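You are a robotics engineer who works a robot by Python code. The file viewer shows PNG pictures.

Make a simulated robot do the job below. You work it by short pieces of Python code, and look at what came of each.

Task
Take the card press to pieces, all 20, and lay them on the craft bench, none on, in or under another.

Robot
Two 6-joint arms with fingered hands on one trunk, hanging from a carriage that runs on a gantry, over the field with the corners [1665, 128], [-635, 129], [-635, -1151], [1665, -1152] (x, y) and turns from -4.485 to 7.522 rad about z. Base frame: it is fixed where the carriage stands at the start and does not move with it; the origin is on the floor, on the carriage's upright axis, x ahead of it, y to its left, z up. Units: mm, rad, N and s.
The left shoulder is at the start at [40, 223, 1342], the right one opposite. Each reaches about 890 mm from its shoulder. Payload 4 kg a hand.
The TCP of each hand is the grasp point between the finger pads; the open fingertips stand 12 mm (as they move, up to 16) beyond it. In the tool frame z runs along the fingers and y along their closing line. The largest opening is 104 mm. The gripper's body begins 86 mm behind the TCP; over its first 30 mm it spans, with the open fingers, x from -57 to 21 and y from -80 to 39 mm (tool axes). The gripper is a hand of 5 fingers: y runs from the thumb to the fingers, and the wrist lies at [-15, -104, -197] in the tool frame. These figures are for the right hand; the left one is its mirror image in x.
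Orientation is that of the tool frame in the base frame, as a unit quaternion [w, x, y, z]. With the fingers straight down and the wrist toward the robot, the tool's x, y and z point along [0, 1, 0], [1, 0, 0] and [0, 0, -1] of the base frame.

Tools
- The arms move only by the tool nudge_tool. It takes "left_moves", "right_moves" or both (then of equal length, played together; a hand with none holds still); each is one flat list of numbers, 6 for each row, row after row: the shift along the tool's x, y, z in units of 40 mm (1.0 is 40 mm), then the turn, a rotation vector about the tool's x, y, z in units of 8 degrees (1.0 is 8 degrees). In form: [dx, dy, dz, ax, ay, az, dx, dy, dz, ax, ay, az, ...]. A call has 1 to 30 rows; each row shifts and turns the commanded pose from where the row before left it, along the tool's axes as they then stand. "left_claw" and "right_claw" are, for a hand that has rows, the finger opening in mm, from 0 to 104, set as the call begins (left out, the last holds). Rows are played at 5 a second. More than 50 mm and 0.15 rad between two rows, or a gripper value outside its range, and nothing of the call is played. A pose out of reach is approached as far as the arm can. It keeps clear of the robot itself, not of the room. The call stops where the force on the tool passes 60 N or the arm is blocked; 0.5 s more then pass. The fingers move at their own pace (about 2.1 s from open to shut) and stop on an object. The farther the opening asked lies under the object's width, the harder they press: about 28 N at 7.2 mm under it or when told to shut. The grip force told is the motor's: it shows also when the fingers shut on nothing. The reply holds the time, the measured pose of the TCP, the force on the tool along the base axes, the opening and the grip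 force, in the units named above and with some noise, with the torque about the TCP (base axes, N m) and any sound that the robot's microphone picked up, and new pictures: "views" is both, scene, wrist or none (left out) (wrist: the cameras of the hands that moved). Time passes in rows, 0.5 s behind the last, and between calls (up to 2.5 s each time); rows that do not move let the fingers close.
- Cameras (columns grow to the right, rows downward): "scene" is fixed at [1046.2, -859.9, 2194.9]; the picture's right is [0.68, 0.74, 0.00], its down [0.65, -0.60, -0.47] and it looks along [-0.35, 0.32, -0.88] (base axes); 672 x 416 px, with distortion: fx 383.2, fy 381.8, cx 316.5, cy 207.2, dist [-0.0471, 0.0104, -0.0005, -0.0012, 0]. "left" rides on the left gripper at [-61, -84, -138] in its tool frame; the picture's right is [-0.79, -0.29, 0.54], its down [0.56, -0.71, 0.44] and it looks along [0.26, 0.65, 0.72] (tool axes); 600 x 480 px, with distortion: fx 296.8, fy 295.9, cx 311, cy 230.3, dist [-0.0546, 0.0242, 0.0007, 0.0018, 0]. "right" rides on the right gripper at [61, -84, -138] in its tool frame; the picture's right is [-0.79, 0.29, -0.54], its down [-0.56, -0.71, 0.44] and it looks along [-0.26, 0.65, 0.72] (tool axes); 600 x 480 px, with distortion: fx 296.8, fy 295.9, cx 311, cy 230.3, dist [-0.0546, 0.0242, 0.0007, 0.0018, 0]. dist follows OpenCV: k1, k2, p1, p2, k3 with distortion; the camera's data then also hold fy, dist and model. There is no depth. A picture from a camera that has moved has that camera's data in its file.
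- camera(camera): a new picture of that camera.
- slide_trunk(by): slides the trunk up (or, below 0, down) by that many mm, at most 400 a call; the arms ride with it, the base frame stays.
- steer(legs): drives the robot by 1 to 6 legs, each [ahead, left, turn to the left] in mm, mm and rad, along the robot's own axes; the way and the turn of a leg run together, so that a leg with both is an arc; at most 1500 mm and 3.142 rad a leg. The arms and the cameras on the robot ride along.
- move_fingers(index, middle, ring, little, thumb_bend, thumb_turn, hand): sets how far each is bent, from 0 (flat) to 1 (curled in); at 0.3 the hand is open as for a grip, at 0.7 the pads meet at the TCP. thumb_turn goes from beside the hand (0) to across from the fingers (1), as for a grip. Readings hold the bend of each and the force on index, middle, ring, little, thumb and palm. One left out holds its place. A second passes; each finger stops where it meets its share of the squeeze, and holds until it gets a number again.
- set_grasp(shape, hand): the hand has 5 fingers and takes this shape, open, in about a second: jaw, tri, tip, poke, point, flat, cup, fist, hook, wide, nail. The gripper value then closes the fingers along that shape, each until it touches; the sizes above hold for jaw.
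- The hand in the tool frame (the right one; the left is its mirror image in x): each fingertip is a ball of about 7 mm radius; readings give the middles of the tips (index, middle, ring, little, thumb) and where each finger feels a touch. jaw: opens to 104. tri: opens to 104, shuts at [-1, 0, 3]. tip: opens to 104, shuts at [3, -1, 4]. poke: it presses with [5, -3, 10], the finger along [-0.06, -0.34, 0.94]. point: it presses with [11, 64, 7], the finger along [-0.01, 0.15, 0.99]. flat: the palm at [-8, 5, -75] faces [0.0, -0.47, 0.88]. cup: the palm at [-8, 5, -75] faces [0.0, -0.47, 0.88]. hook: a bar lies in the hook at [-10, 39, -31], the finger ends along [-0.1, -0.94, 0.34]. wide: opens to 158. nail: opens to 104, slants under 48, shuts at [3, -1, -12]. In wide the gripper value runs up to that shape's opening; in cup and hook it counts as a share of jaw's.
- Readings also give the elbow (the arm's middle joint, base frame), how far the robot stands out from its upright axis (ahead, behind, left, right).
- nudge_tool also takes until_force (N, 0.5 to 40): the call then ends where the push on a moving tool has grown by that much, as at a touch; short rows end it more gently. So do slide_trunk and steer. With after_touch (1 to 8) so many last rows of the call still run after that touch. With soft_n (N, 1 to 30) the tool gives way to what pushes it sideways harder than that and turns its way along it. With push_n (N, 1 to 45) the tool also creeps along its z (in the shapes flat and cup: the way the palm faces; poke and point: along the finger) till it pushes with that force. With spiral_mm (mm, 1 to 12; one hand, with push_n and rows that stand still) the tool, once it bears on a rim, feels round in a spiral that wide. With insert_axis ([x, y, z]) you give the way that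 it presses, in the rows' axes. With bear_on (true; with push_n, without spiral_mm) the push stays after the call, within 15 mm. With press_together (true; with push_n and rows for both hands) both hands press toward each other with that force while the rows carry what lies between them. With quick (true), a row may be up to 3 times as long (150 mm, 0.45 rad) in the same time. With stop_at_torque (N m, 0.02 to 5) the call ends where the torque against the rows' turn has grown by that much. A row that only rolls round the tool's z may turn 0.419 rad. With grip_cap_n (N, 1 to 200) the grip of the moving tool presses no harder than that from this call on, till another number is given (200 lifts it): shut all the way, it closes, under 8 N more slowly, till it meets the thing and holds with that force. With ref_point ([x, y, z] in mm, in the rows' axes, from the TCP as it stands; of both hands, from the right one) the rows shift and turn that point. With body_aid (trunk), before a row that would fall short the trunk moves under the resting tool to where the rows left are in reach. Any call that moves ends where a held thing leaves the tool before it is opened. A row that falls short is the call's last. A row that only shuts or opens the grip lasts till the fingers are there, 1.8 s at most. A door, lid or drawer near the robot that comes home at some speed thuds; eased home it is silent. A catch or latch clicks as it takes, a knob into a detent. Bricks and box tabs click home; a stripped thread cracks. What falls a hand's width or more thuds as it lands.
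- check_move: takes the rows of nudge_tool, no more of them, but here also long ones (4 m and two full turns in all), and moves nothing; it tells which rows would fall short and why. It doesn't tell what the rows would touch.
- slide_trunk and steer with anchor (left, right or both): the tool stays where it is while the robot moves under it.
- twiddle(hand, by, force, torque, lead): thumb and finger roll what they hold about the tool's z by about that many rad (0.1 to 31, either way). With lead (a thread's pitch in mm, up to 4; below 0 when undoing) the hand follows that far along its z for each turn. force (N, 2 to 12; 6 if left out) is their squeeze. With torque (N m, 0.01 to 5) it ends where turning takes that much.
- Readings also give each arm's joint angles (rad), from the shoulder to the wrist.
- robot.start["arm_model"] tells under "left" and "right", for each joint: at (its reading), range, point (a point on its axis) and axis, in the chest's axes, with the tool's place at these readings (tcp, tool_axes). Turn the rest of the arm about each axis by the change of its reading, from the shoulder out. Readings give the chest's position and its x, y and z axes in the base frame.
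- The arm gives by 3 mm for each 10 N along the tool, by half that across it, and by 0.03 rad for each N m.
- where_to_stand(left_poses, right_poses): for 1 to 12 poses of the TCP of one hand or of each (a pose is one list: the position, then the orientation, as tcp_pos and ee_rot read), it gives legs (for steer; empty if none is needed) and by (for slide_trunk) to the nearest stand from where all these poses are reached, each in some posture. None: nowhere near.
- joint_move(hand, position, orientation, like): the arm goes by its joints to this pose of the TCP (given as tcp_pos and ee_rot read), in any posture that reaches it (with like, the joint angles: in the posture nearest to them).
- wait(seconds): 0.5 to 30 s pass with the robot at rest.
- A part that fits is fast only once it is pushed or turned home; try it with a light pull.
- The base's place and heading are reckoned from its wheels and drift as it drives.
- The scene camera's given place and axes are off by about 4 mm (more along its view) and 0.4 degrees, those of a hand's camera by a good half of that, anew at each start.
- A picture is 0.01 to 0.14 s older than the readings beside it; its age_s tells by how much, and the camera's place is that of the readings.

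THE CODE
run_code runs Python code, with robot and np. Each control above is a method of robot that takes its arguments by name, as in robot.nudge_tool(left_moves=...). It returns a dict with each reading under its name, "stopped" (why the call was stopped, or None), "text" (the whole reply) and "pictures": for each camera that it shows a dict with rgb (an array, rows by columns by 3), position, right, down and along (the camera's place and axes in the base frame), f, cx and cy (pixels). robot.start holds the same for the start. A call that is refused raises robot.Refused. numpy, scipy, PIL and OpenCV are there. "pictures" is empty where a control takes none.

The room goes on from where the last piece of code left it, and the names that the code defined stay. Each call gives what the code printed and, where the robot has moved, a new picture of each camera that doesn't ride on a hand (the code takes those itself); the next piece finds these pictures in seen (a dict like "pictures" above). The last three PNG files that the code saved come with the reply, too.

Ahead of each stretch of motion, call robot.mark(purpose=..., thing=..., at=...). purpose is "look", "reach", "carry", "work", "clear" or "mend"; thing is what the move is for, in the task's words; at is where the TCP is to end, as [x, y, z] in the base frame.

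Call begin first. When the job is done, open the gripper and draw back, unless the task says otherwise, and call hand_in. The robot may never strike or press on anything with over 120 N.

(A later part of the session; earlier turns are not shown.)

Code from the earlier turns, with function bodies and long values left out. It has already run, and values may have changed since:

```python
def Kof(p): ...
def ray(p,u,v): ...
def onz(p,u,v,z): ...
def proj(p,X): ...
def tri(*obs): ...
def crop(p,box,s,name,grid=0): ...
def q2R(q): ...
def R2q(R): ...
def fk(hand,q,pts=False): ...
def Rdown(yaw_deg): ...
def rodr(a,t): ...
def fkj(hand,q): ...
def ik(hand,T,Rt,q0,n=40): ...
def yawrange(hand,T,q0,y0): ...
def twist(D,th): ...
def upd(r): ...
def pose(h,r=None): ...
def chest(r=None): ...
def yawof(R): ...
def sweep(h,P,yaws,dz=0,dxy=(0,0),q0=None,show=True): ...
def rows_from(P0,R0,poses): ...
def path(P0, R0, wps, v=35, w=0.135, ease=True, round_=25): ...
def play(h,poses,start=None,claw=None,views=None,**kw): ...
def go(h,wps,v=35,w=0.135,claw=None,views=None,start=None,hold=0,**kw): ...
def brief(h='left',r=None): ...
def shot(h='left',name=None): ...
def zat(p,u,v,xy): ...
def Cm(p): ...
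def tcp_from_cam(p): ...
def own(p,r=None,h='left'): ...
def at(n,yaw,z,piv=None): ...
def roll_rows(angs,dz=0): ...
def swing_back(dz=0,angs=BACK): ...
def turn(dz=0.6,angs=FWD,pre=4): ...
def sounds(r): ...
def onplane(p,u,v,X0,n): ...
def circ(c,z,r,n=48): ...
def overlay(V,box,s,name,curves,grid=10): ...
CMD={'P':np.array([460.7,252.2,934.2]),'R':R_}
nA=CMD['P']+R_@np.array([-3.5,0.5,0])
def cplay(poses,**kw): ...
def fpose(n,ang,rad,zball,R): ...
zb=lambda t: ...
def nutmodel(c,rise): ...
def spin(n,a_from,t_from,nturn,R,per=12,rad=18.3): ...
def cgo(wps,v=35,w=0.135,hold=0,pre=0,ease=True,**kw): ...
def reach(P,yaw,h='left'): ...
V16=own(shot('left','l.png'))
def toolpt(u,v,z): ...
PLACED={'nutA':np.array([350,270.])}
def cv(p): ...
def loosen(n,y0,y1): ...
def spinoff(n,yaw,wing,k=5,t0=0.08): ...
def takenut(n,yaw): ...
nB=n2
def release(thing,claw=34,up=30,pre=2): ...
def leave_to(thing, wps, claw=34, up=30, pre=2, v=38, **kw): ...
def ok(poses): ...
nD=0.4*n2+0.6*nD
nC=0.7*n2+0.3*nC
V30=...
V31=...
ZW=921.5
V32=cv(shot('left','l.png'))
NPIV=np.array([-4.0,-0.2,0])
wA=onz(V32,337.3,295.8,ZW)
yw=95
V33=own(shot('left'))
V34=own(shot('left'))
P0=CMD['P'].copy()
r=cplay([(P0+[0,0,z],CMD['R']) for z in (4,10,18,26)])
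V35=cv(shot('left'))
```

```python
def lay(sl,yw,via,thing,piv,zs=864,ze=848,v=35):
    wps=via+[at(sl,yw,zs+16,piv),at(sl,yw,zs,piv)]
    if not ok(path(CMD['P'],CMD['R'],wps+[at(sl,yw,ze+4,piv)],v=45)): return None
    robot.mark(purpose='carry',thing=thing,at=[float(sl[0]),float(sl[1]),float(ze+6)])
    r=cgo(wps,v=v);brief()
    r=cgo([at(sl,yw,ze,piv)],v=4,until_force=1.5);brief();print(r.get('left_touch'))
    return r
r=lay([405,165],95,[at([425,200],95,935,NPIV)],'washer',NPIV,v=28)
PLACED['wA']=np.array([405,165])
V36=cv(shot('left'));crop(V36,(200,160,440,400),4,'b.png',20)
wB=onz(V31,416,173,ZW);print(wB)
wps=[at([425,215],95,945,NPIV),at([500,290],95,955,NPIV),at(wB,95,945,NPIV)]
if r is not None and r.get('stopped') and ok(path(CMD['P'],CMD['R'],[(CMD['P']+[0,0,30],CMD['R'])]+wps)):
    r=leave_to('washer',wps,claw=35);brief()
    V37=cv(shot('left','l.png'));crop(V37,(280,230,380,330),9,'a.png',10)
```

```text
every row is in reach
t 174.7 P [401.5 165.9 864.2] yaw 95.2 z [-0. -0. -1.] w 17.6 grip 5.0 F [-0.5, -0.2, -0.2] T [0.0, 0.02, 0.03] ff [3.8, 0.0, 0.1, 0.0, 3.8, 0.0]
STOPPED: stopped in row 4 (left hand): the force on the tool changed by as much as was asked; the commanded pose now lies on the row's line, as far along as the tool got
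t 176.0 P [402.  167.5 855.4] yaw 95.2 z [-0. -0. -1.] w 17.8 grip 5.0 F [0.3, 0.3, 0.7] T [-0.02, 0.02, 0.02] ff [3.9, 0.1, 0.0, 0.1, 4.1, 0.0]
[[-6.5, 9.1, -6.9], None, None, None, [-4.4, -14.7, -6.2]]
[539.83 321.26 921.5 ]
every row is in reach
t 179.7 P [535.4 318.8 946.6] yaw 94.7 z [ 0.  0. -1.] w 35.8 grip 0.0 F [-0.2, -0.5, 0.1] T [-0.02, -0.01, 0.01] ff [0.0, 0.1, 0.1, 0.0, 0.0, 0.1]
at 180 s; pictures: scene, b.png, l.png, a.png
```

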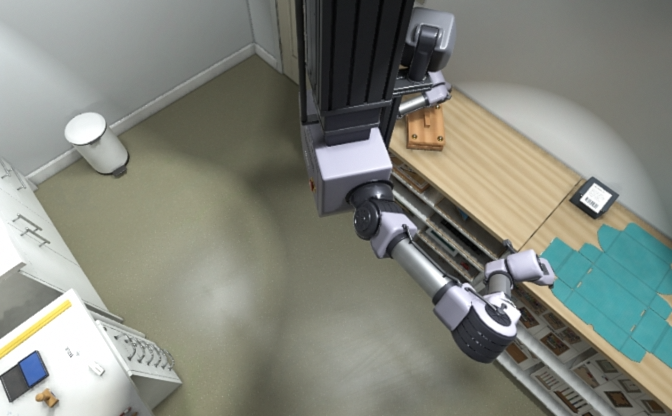

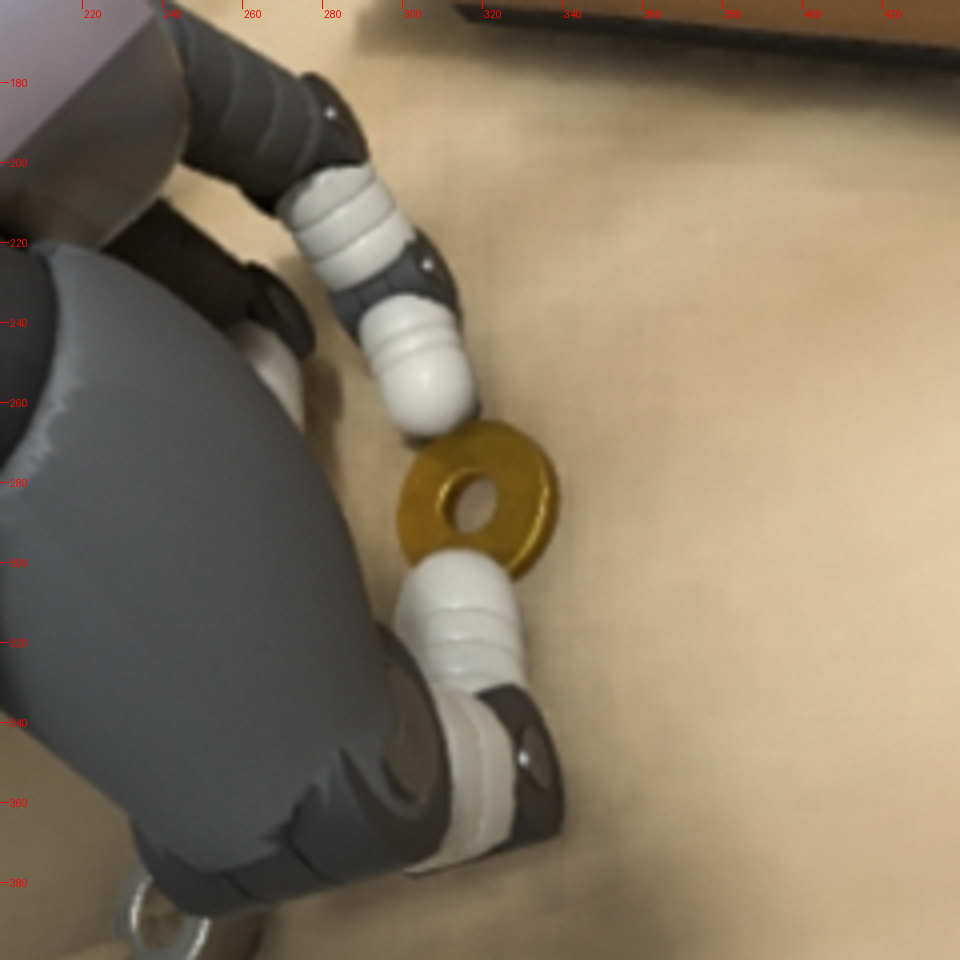

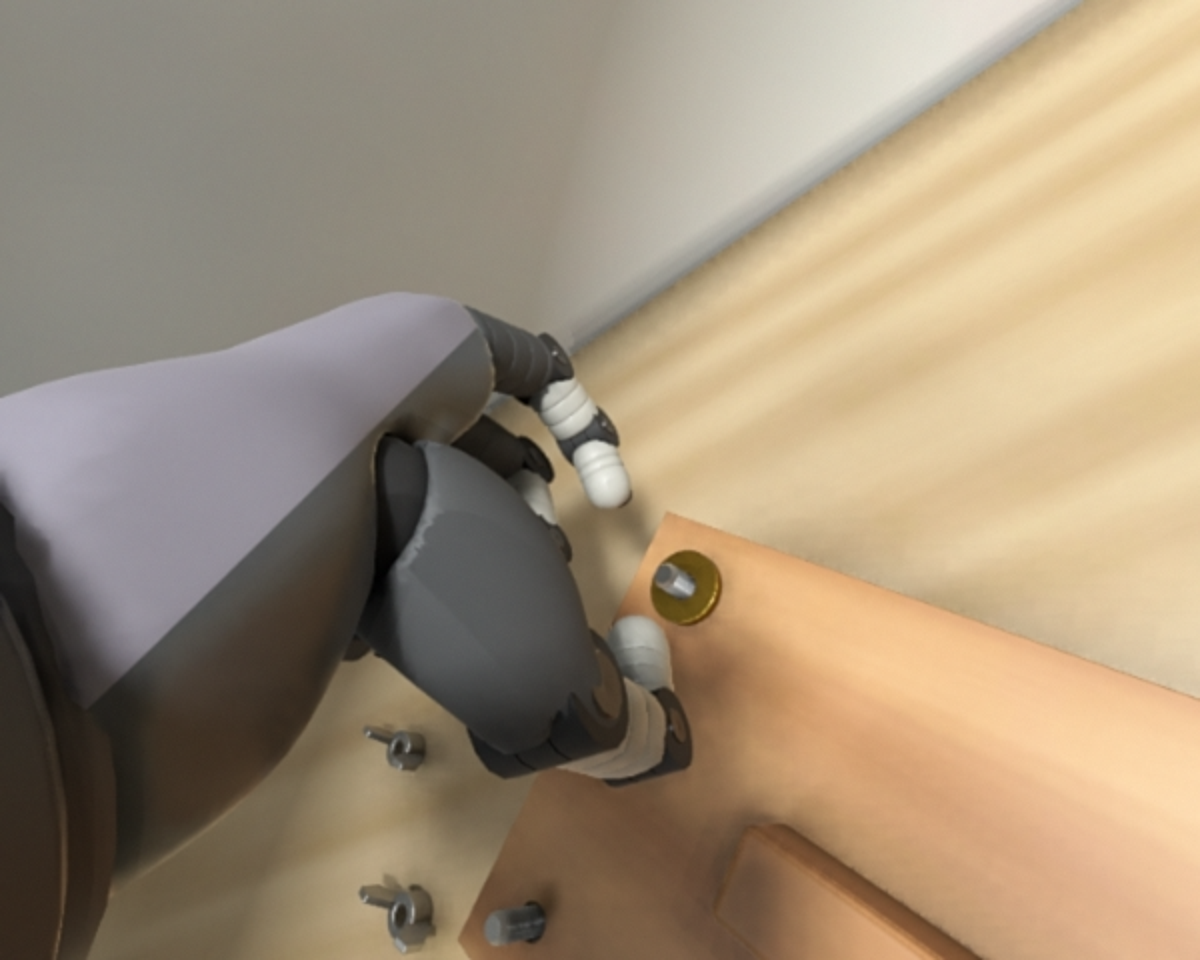

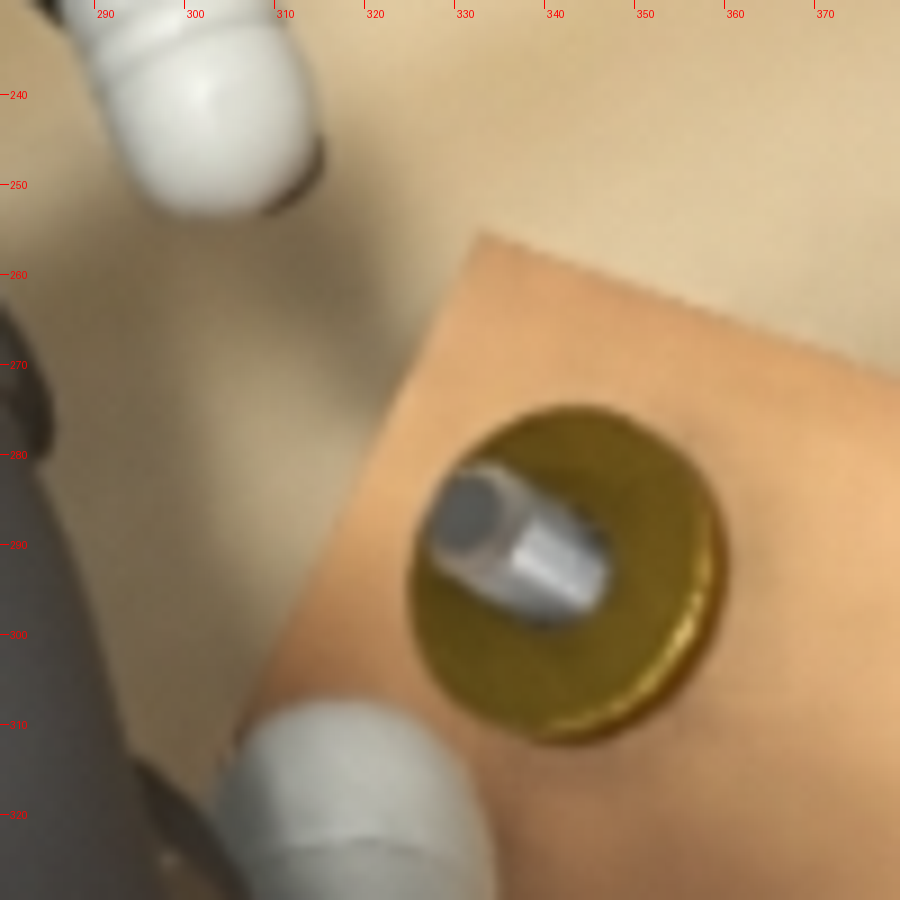

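```python
NAIM=np.array([-4.0,1.2,0])
def takewasher(w,yw):
    robot.mark(purpose='reach',thing='washer',at=[float(x) for x in at(w,yw,912,NAIM)[0]])
    r=cgo([at(w,yw,916.5,NAIM)],v=12)
    r=upd(robot.nudge_tool(left_moves=[0.]*6*3,push_n=3));brief();print(r.get('left_touch'))
    r=upd(robot.nudge_tool(left_moves=[0.]*6*4,left_claw=0.,grip_cap_n=5,push_n=3));brief();print(r.get('left_touch'))
    CMD['P'],CMD['R']=at(w,yw,pose('left')[0][2]-0.7,NAIM)
    if not 14<r['left_width']<24: print('no washer in the pinch');return None
    P0=CMD['P'].copy();robot.mark(purpose='carry',thing='washer',at=[float(x) for x in P0+[0,0,26]])
    r=cplay([(P0+[0,0,z],CMD['R']) for z in (4,10,18,26)]);brief();print(r.get('left_touch'))
    return r if 14<r['left_width']<24 else None
wB=onz(V37,342,293,ZW);print(wB)
r=takewasher(wB,95)
V38=cv(shot('left'));crop(V38,(260,220,370,330),6,'b.png',10)
if r is not None:
    r=lay([405,115],100,[at([490,270],96,945,NPIV),at([425,160],99,925,NPIV)],'washer',NPIV,v=32)
    PLACED['wB']=np.array([405,115])
    V39=cv(shot('left','l.png'))
```

```text
[541.34 324.41 921.5 ]
t 181.8 P [536.2 322.6 915.4] yaw 94.7 z [ 0.  0. -1.] w 35.8 grip 0.0 F [1.0, 0.2, -0.4] T [0.0, 0.01, -0.03] ff [0.1, 0.1, 0.1, 0.0, 0.0, 0.0]
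None
t 184.2 P [536.5 320.2 914.1] yaw 94.7 z [ 0.  0. -1.] w 18.0 grip 5.1 F [0.3, 1.6, 3.8] T [-0.02, 0.0, 0.0] ff [6.0, 0.0, 0.0, 0.1, 4.7, 0.0]
[[-3.6, 10.6, -6.5], None, None, None, [-0.8, -12.8, -5.7]]
t 185.4 P [536.7 320.8 938.6] yaw 94.7 z [ 0.  0. -1.] w 17.3 grip 5.5 F [-0.4, 0.8, 0.6] T [-0.03, -0.01, -0.01] ff [4.4, 0.1, 0.1, 0.0, 4.3, 0.1]
[[-4.0, 10.5, -5.1], None, None, None, [-2.0, -13.6, -4.8]]
every row is in reach
t 187.9 P [398.  114.5 863.4] yaw 99.4 z [ 0.  0. -1.] w 17.3 grip 5.3 F [-0.1, -0.3, 0.5] T [0.02, 0.01, 0.02] ff [4.3, 0.0, 0.1, 0.0, 4.3, 0.0]
STOPPED: stopped in row 4 (left hand): the force on the tool changed by as much as was asked; the commanded pose now lies on the row's line, as far along as the tool got
t 189.1 P [399.1 113.5 857.5] yaw 99.4 z [ 0. -0. -1.] w 17.6 grip 5.2 F [-0.3, -1.4, -0.1] T [0.02, -0.05, -0.01] ff [4.1, 0.0, 0.1, 0.0, 4.6, 0.0]
[[-4.3, 10.3, -5.9], None, None, None, [-0.2, -14.8, -5.7]]
at 189 s; pictures: scene, b.png, l.png
```

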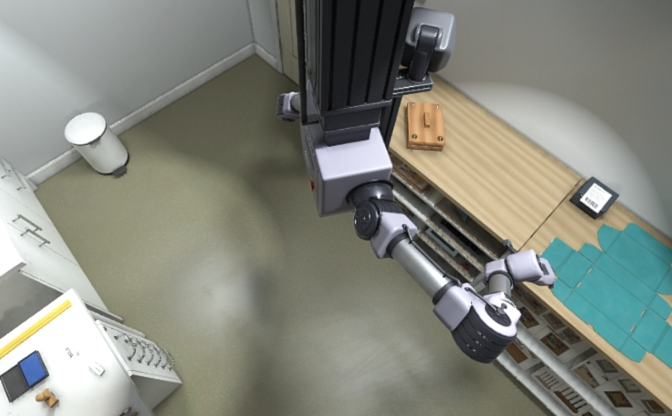

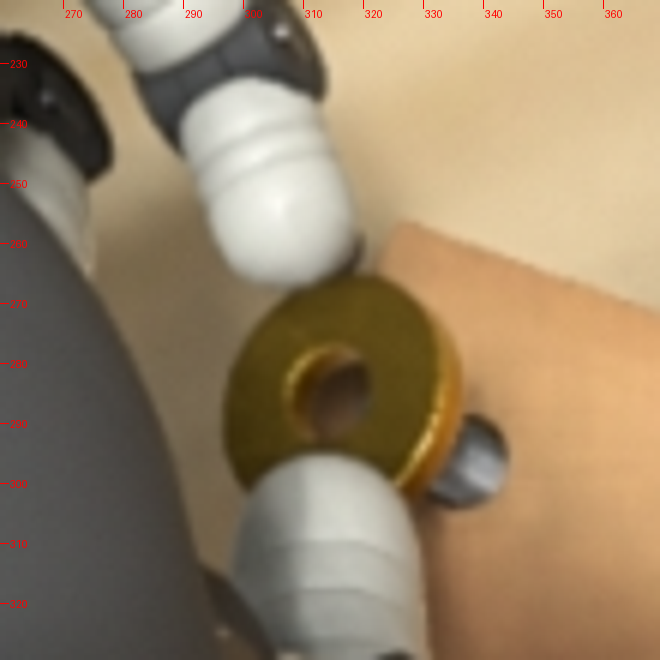

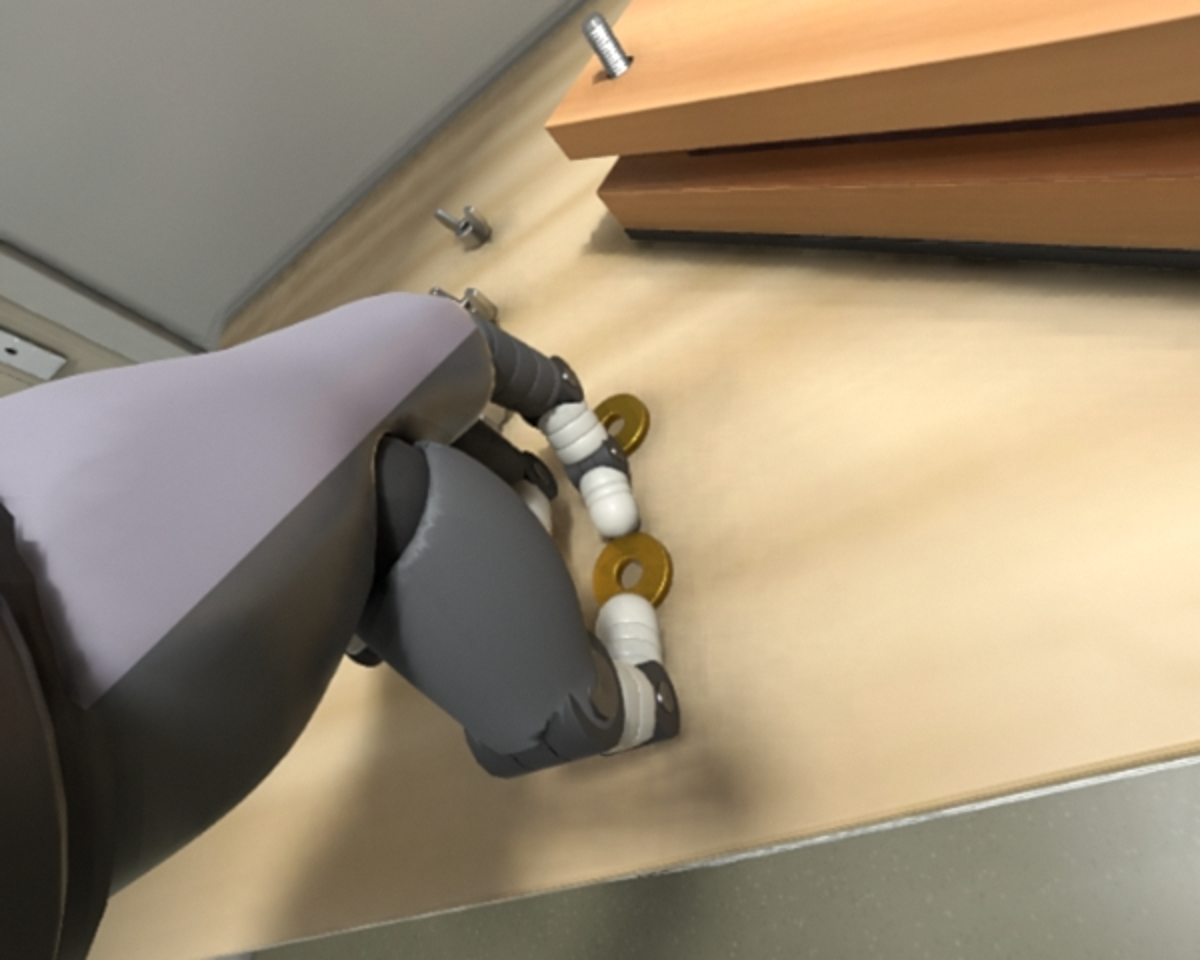

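```python
wps=[at([470,118],96,945,NPIV),at([550,120],92,950,NPIV),at(nD,90,945,NAIM)]
if ok(path(CMD['P'],CMD['R'],[(CMD['P']+[0,0,30],CMD['R'])]+wps+[at(nD,90,912,NAIM)])):
    r=leave_to('washer',wps,claw=35);brief()
    V40=cv(shot('left','l.png'));crop(V40,(280,230,380,330),9,'a.png',10)
```

```text
every row is in reach
t 192.4 P [578.8 120.8 945.2] yaw 90.3 z [ 0.    0.01 -1.  ] w 34.5 grip 0.1 F [-0.3, 0.6, 0.3] T [0.0, 0.01, 0.03] ff [0.0, 0.0, 0.0, 0.0, 0.0, 0.0]
at 192 s; pictures: scene, l.png, a.png
```

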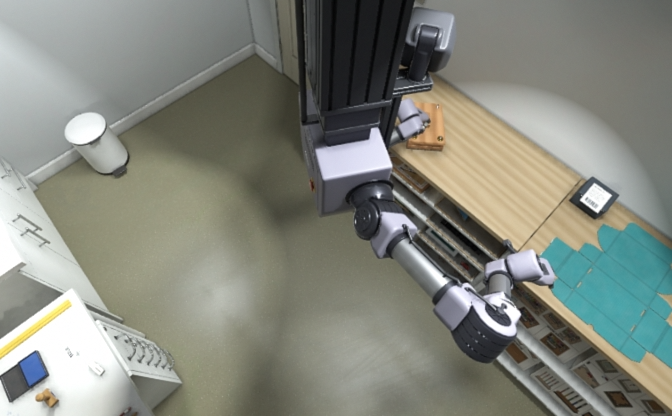

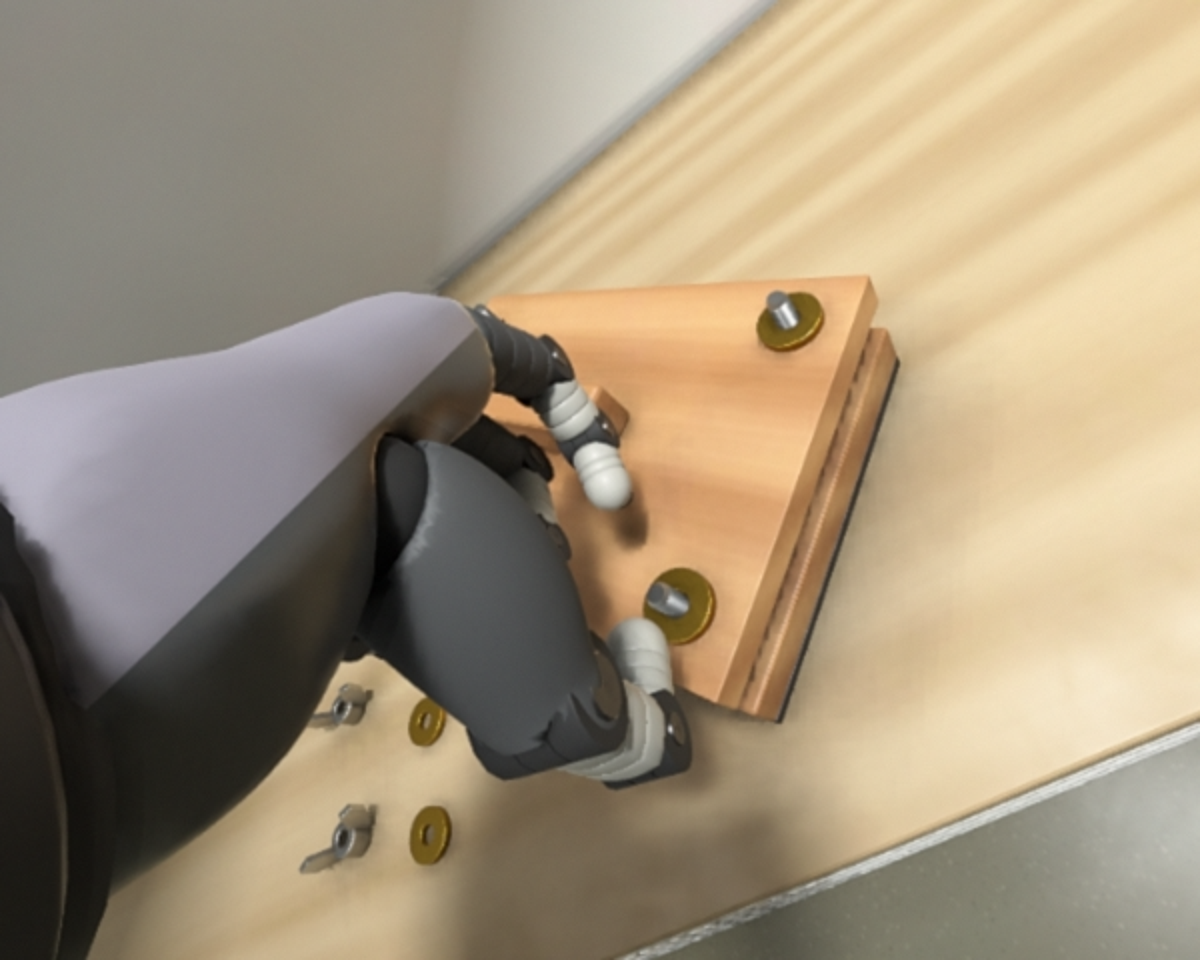

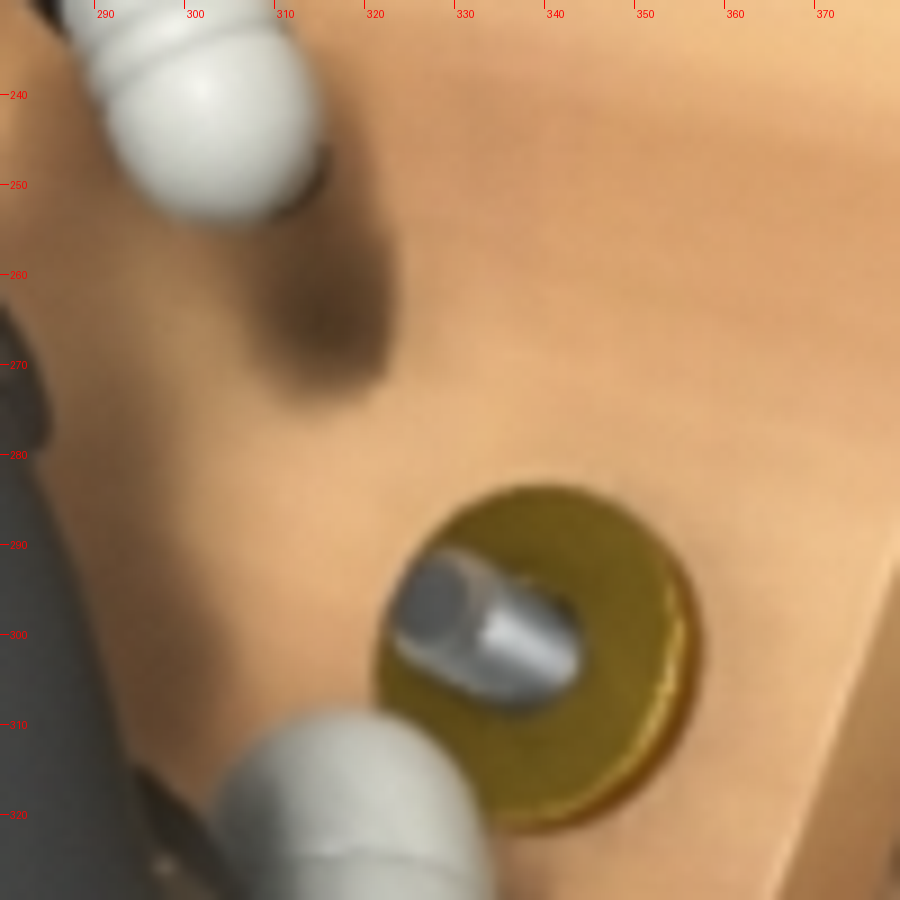

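```python
def takewasher(w,yw):
    robot.mark(purpose='reach',thing='washer',at=[float(x) for x in at(w,yw,912,NAIM)[0]])
    r=cgo([at(w,yw,915,NAIM)],v=12)
    r=upd(robot.nudge_tool(left_moves=[0.]*6*3,push_n=3));brief();print(r.get('left_touch'))
    r=upd(robot.nudge_tool(left_moves=[0.]*6*4,left_claw=0.,grip_cap_n=5,push_n=3));brief();print(r.get('left_touch'))
    CMD['P'],CMD['R']=at(w,yw,pose('left')[0][2]-0.7,NAIM)
    if not 14<r['left_width']<24: print('no washer in the pinch');return None
    P0=CMD['P'].copy();robot.mark(purpose='carry',thing='washer',at=[float(x) for x in P0+[0,0,26]])
    r=cplay([(P0+[0,0,z],CMD['R']) for z in (4,10,18,26)]);brief();print(r.get('left_touch'))
    return r if 14<r['left_width']<24 else None
wD=onz(V40,338.5,302,ZW);print(wD)
r=takewasher(wD,90)
V41=cv(shot('left'));crop(V41,(260,220,370,330),6,'b.png',10)
if r is not None:
    r=lay([452,105],100,[at([540,112],93,940,NPIV),at([475,106],99,915,NPIV)],'washer',NPIV,v=30)
    PLACED['wD']=np.array([452,105])
    wps=[at([490,130],96,950,NPIV),at([620,180],86,955,NPIV),at(nC,84,945,NAIM)]
    if r is not None and r.get('stopped') and ok(path(CMD['P'],CMD['R'],[(CMD['P']+[0,0,30],CMD['R'])]+wps+[at(nC,84,912,NAIM)])):
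        r=leave_to('washer',wps,claw=35);brief()
        V42=cv(shot('left','l.png'));crop(V42,(280,230,380,330),9,'a.png',10)
```

```text
[577.15 118.75 921.5 ]
t 194.7 P [574.1 119.1 912.3] yaw 90.3 z [ 0.    0.01 -1.  ] w 35.6 grip 0.0 F [0.2, -1.6, 3.8] T [0.01, -0.03, -0.01] ff [1.1, 0.1, 0.0, 0.1, 2.3, 0.1]
[[-12.3, 17.8, -5.3], None, None, None, [-5.0, -22.5, -4.8]]
t 196.0 P [573.8 119.3 912.5] yaw 90.3 z [ 0.    0.01 -1.  ] w 21.4 grip 5.1 F [-0.1, 1.4, 1.8] T [-0.02, -0.04, 0.03] ff [1.5, 0.1, 0.0, 0.0, 0.7, 0.2]
[[-6.7, 12.3, -7.9], None, None, None, [-3.9, -11.8, -8.7]]
t 197.3 P [572.5 118.3 936.5] yaw 90.3 z [ 0.  0. -1.] w 17.4 grip 4.5 F [0.7, 0.2, -0.3] T [-0.03, 0.03, 0.03] ff [3.6, 0.0, 0.0, 0.0, 3.7, 0.1]
[[-4.2, 9.8, -5.8], None, None, None, [-2.5, -11.6, -6.6]]
every row is in reach
t 199.2 P [449.1 105.4 862.7] yaw 100.2 z [-0.    0.01 -1.  ] w 17.4 grip 4.7 F [-0.2, -0.3, -0.4] T [-0.04, 0.0, 0.03] ff [3.7, 0.0, 0.0, 0.1, 3.6, 0.0]
STOPPED: stopped in row 4 (left hand): the force on the tool changed by as much as was asked; the commanded pose now lies on the row's line, as far along as the tool got
t 200.5 P [449.  105.3 857. ] yaw 100.2 z [-0.    0.01 -1.  ] w 17.5 grip 5.0 F [0.3, -0.8, -0.2] T [0.0, -0.01, 0.01] ff [4.0, 0.0, 0.1, 0.0, 3.8, 0.0]
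[[-4.1, 10.3, -6.3], None, None, None, [-0.1, -11.7, -5.9]]
every row is in reach
t 203.9 P [653.2 192.2 943.8] yaw 84.5 z [ 0. -0. -1.] w 35.1 grip 0.0 F [0.3, -0.1, -0.1] T [-0.02, 0.01, 0.01] ff [0.1, 0.0, 0.0, 0.0, 0.0, 0.0]
at 204 s; pictures: scene, b.png, l.png, a.png
```

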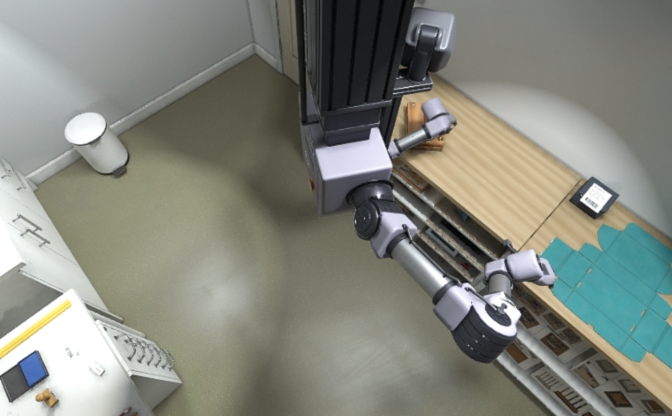

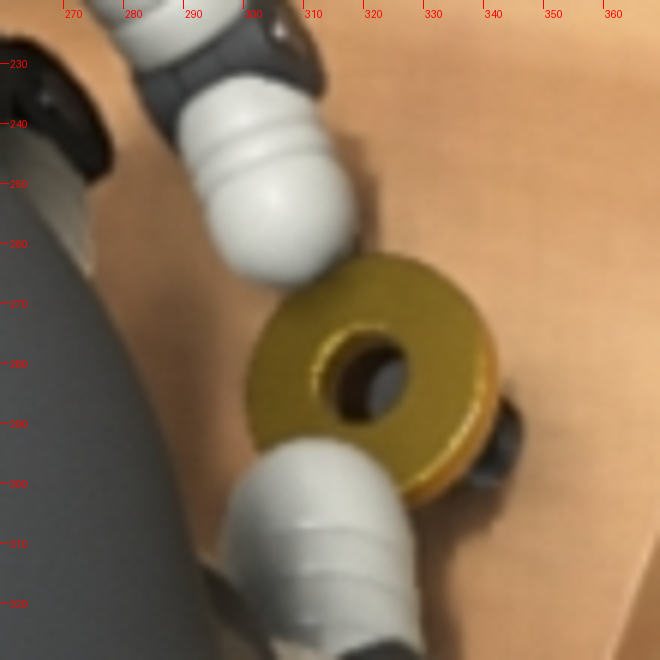

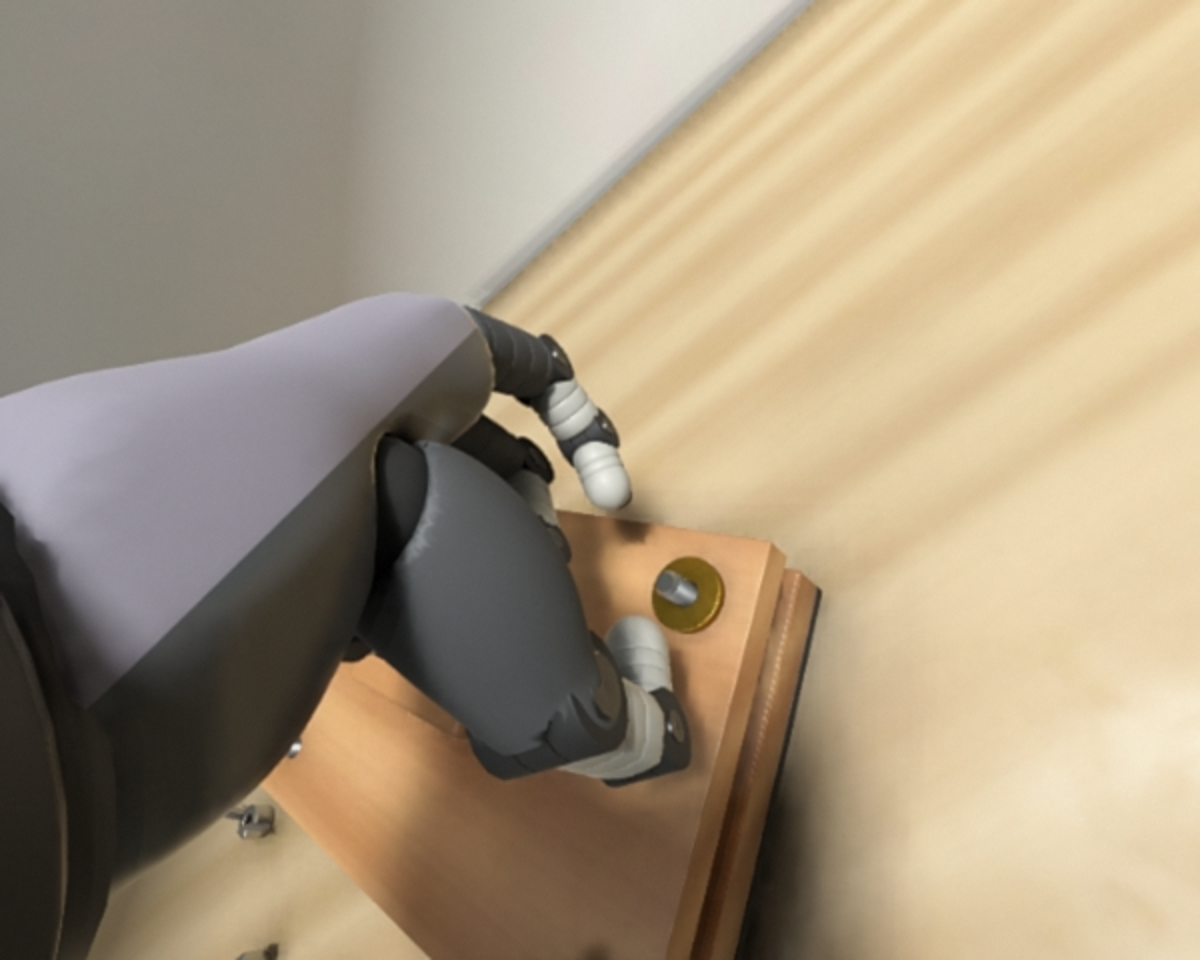

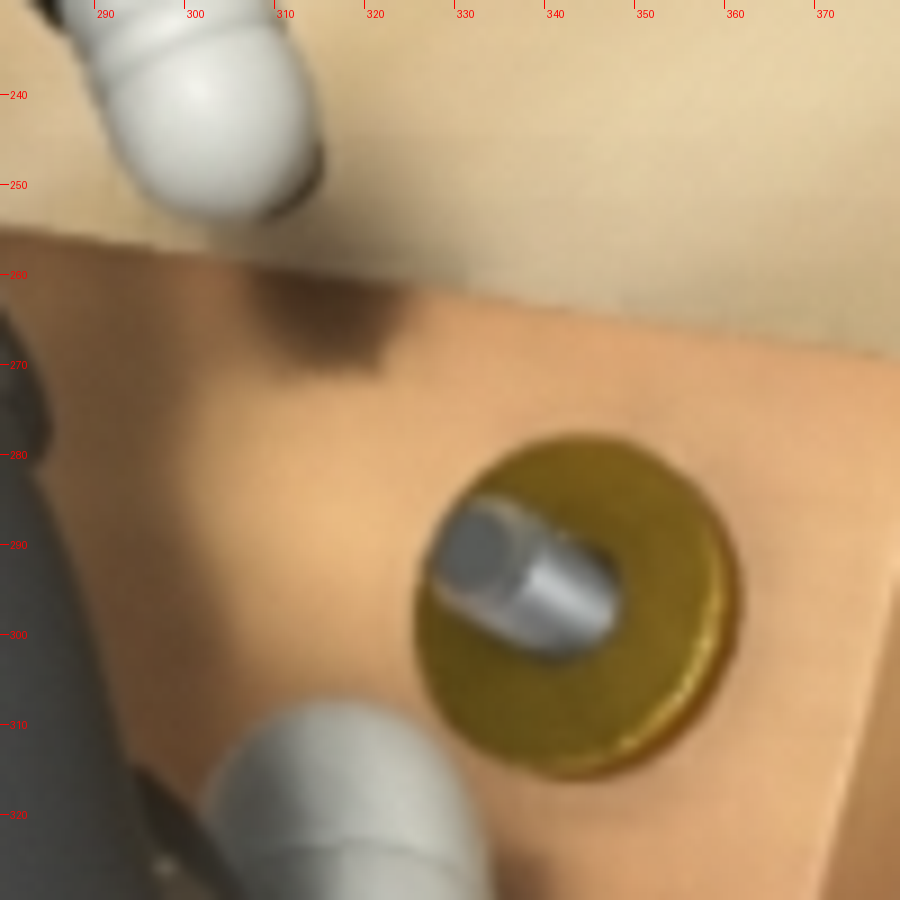

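```python
def takewasher(w,yw):
    robot.mark(purpose='reach',thing='washer',at=[float(x) for x in at(w,yw,912,NAIM)[0]])
    r=cgo([at(w,yw,915,NAIM)],v=12)
    r=upd(robot.nudge_tool(left_moves=[0.]*6*3,push_n=3));brief();print(r.get('left_touch'))
    r=upd(robot.nudge_tool(left_moves=[0.]*6*6,left_claw=0.,grip_cap_n=5,push_n=3));brief();print(r.get('left_touch'))
    CMD['P'],CMD['R']=at(w,yw,pose('left')[0][2]-0.7,NAIM)
    if not 14<r['left_width']<24: print('no washer in the pinch');return None
    P0=CMD['P'].copy();robot.mark(purpose='carry',thing='washer',at=[float(x) for x in P0+[0,0,26]])
    r=cplay([(P0+[0,0,z],CMD['R']) for z in (4,10,18,26)]);brief();print(r.get('left_touch'))
    return r if 14<r['left_width']<24 else None
wC=onz(V42,343,296.5,ZW);print(wC)
r=takewasher(wC,84)
V43=cv(shot('left'));crop(V43,(260,220,370,330),6,'b.png',10)
if r is not None:
    r=lay([447,150],108,[at([620,180],88,950,NPIV),at([500,150],102,948,NPIV),at([452,149],108,920,NPIV)],'washer',NPIV,v=32)
    PLACED['wC']=np.array([447,150])
    V44=cv(shot('left','l.png'))
```

```text
[658.34 191.69 921.5 ]
t 206.0 P [654.4 191.9 912.5] yaw 84.6 z [ 0.01 -0.   -1.  ] w 35.4 grip 0.1 F [0.3, -0.9, 2.4] T [-0.03, -0.02, 0.07] ff [0.8, 0.0, 0.0, 0.0, 1.6, 0.0]
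[[-12.1, 18.9, -4.9], None, None, None, [-5.6, -21.6, -5.1]]
t 207.7 P [654.5 191.4 912.3] yaw 84.5 z [ 0.01 -0.   -1.  ] w 26.0 grip 0.0 F [0.3, -0.8, 2.1] T [-0.04, 0.0, 0.0] ff [0.7, 0.2, 0.0, 0.0, 1.7, 0.0]
[[-9.5, 18.1, -6.7], None, None, None, [-3.7, -12.9, -6.3]]
no washer in the pinch
at 208 s; pictures: scene, b.png
```

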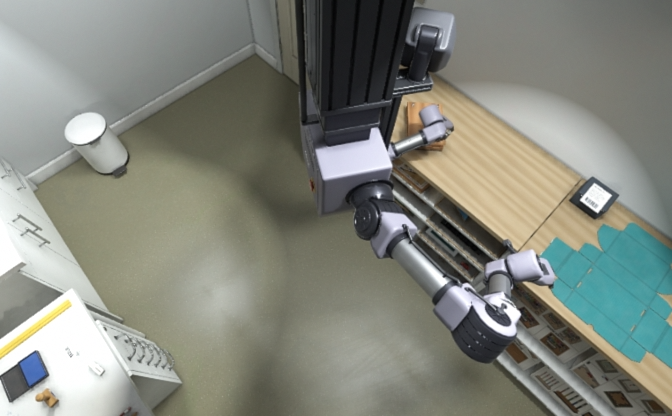

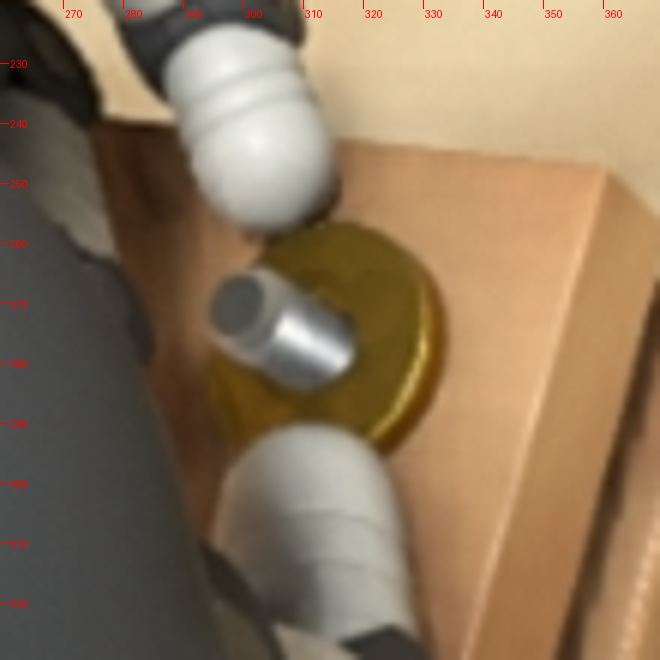

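```python
r=upd(robot.nudge_tool(left_moves=[0.]*6*4,left_claw=0.,grip_cap_n=5,push_n=3));brief();print(r['left_fingertips'],r.get('left_touch'))
V43=cv(shot('left'));crop(V43,(260,220,370,330),6,'b.png',10)
if 14<r['left_width']<24 and r['left_finger_force']>3:
    CMD['P'],CMD['R']=at(wC,84,pose('left')[0][2]-0.7,NAIM)
    P0=CMD['P'].copy();robot.mark(purpose='carry',thing='washer',at=[float(x) for x in P0+[0,0,26]])
    r=cplay([(P0+[0,0,z],CMD['R']) for z in (4,10,18,26)]);brief();print(r.get('left_touch'))
    V43=cv(shot('left'));crop(V43,(260,220,370,330),6,'a.png',10)
    if 14<r['left_width']<24:
        r=lay([447,150],108,[at([620,180],88,950,NPIV),at([500,150],102,948,NPIV),at([452,149],108,920,NPIV)],'washer',NPIV,v=32)
        PLACED['wC']=np.array([447,150])
        V44=cv(shot('left','l.png'))
```

```text
t 209.0 P [654.7 191.9 911.6] yaw 84.5 z [ 0.01 -0.   -1.  ] w 22.3 grip 5.3 F [1.1, -1.5, 3.1] T [0.01, -0.02, 0.04] ff [3.2, 0.0, 0.0, 0.0, 4.5, 0.1]
[[-8.5, 18.3, -13.1], [9.8, -2.9, -55.8], [27.3, -6.7, -63.5], [41.9, -9.2, -68.1], [-1.4, -14.9, -13.4]] [[-5.3, 14.6, -8.4], None, None, None, [-4.1, -9.9, -8.0]]
t 210.3 P [653.2 190.6 936. ] yaw 84.6 z [ 0.01 -0.   -1.  ] w 19.7 grip 5.2 F [-0.1, 0.4, -0.1] T [0.0, 0.0, 0.0] ff [2.6, 0.1, 0.0, 0.0, 2.6, 0.0]
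[[-2.9, 12.7, -6.0], None, None, None, [-1.5, -9.2, -6.0]]
every row is in reach
t 212.8 P [444.7 150.7 862.1] yaw 107.8 z [ 0.01 -0.01 -1.  ] w 19.9 grip 5.0 F [-0.4, 1.0, 0.6] T [0.01, 0.02, 0.02] ff [2.4, 0.0, 0.0, 0.1, 2.5, 0.1]
STOPPED: stopped in row 4 (left hand): the force on the tool changed by as much as was asked; the commanded pose now lies on the row's line, as far along as the tool got
t 214.1 P [443.7 148.1 856.2] yaw 107.8 z [ 0.01 -0.01 -1.  ] w 20.1 grip 5.1 F [-0.6, 0.5, 0.3] T [-0.02, 0.0, 0.0] ff [3.6, 0.1, 0.1, 0.0, 3.8, 0.0]
[[-4.2, 12.6, -6.8], None, None, None, [-1.3, -10.4, -7.1]]
at 214 s; pictures: scene, b.png, a.png, l.png
```

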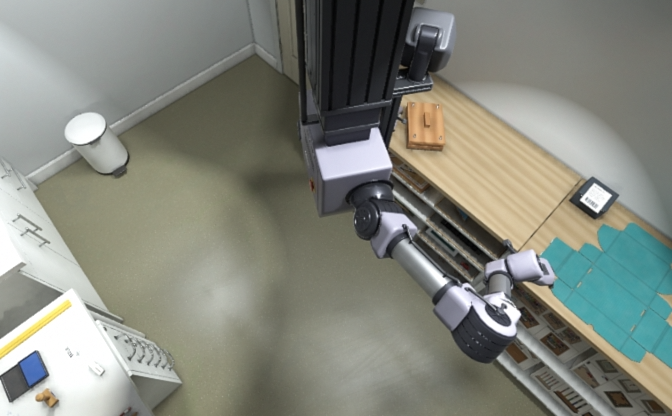

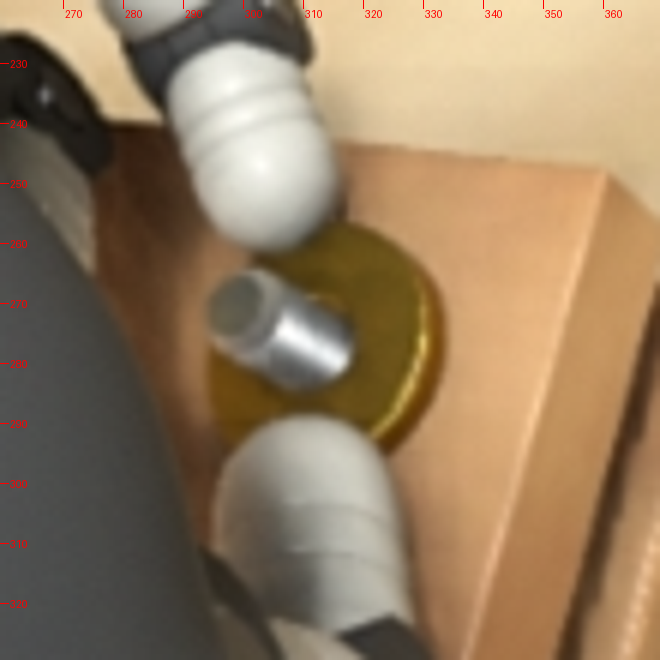

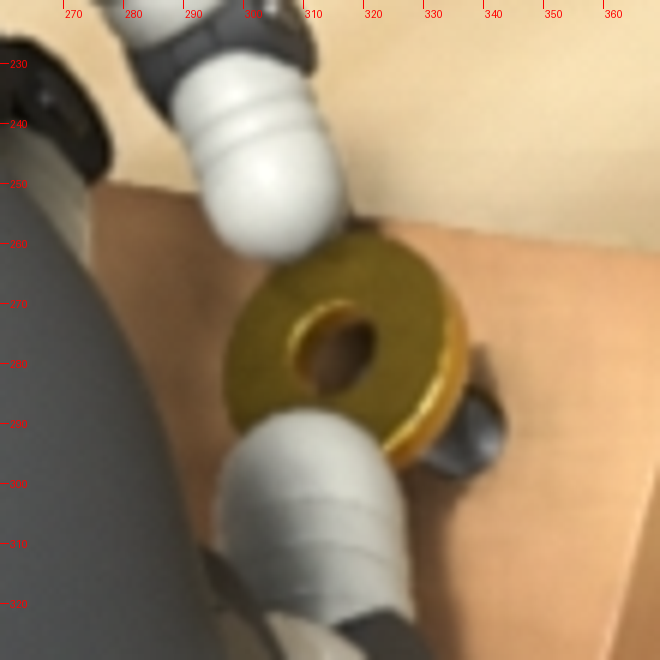

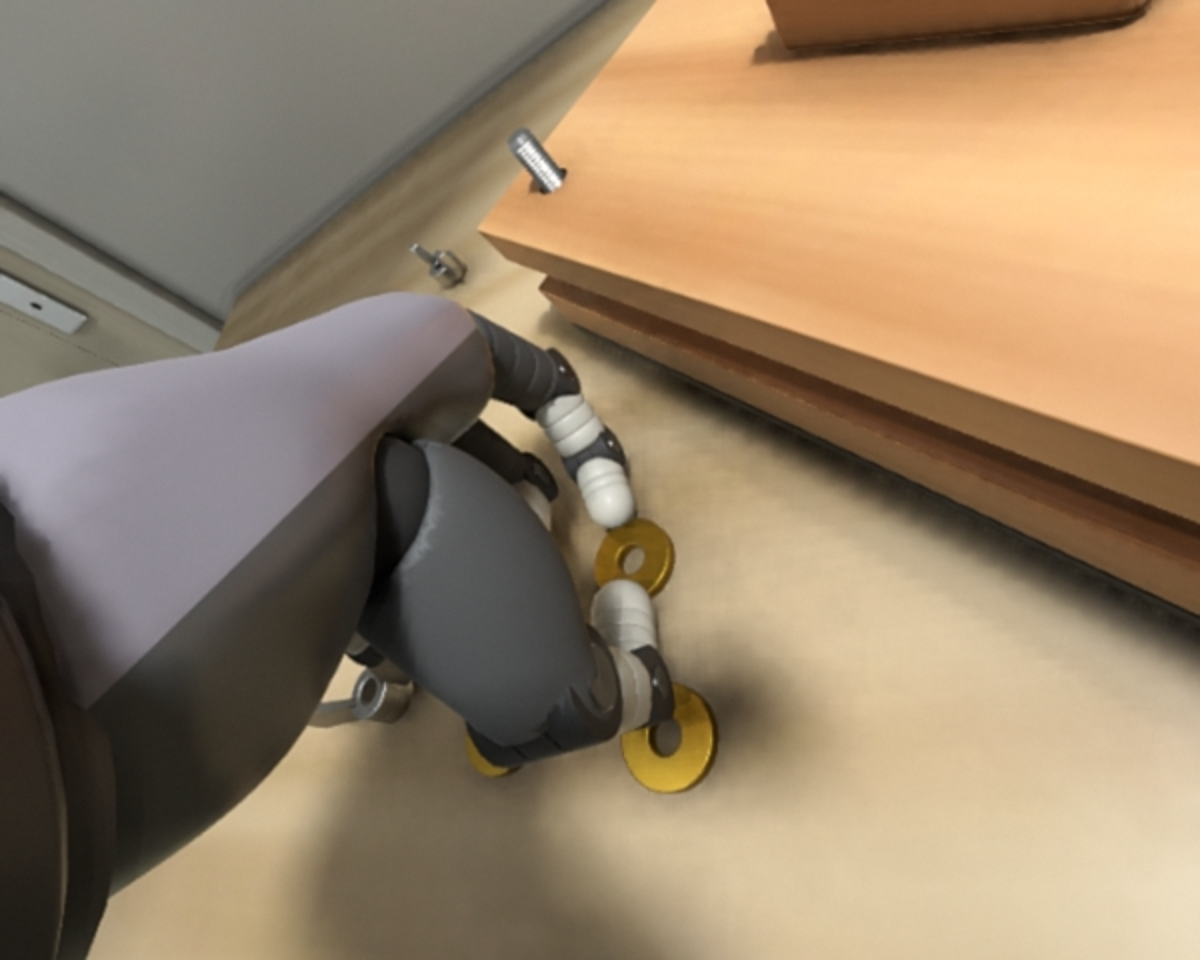

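```python
def gam(V,g=0.5):
    q=dict(V);q['rgb']=(255*(V['rgb']/255.)**g).astype(np.uint8);return q
crop(gam(V39),(280,30,600,140),3.7,'a.png',20)
crop(gam(V30),(400,20,600,130),5,'b.png',20)
crop(gam(V16),(380,0,560,130),5,'c.png',20)
PC=np.array([559.3,221.3,0]);UL=np.array([np.cos(np.radians(-47.5)),np.sin(np.radians(-47.5)),0]);US=np.array([-UL[1],UL[0],0])
def pf(X): return np.array([(X-PC)@UL,(X-PC)@US,X[2]])
for V,uvs in ((V16,[(416,98.5),(545,1)]),(V39,[(347,77.5),(599,56)]),(V30,[(482,57),(599,60)])):
    for uv in uvs: print(uv,pf(onz(V,*uv,887)))
print([pf(n) for n in (nA,nB,nC,nD)])
print(pf(onz(V16,374.5,151.5,887)),pf(onz(V39,299,96,887)))
```

```text
(416, 98.5) [-72.17 -59.19 887.  ]
(545, 1) [  5.18 -59.73 887.  ]
(347, 77.5) [-71.69 -59.79 887.  ]
(599, 56) [ 54.45 -59.44 887.  ]
(482, 57) [-72.41 -59.96 887.  ]
(599, 60) [-20.89 -60.06 887.  ]
[array([-87.65, -54.9 , 934.2 ]), array([-88.25,  55.01, 938.5 ]), array([ 87.08,  52.66, 933.  ]), array([ 87.68, -52.49, 935.2 ])]
[-109.29  -74.41  887.  ] [-109.64  -74.58  887.  ]
at 214 s; pictures: a.png, b.png, c.png
```

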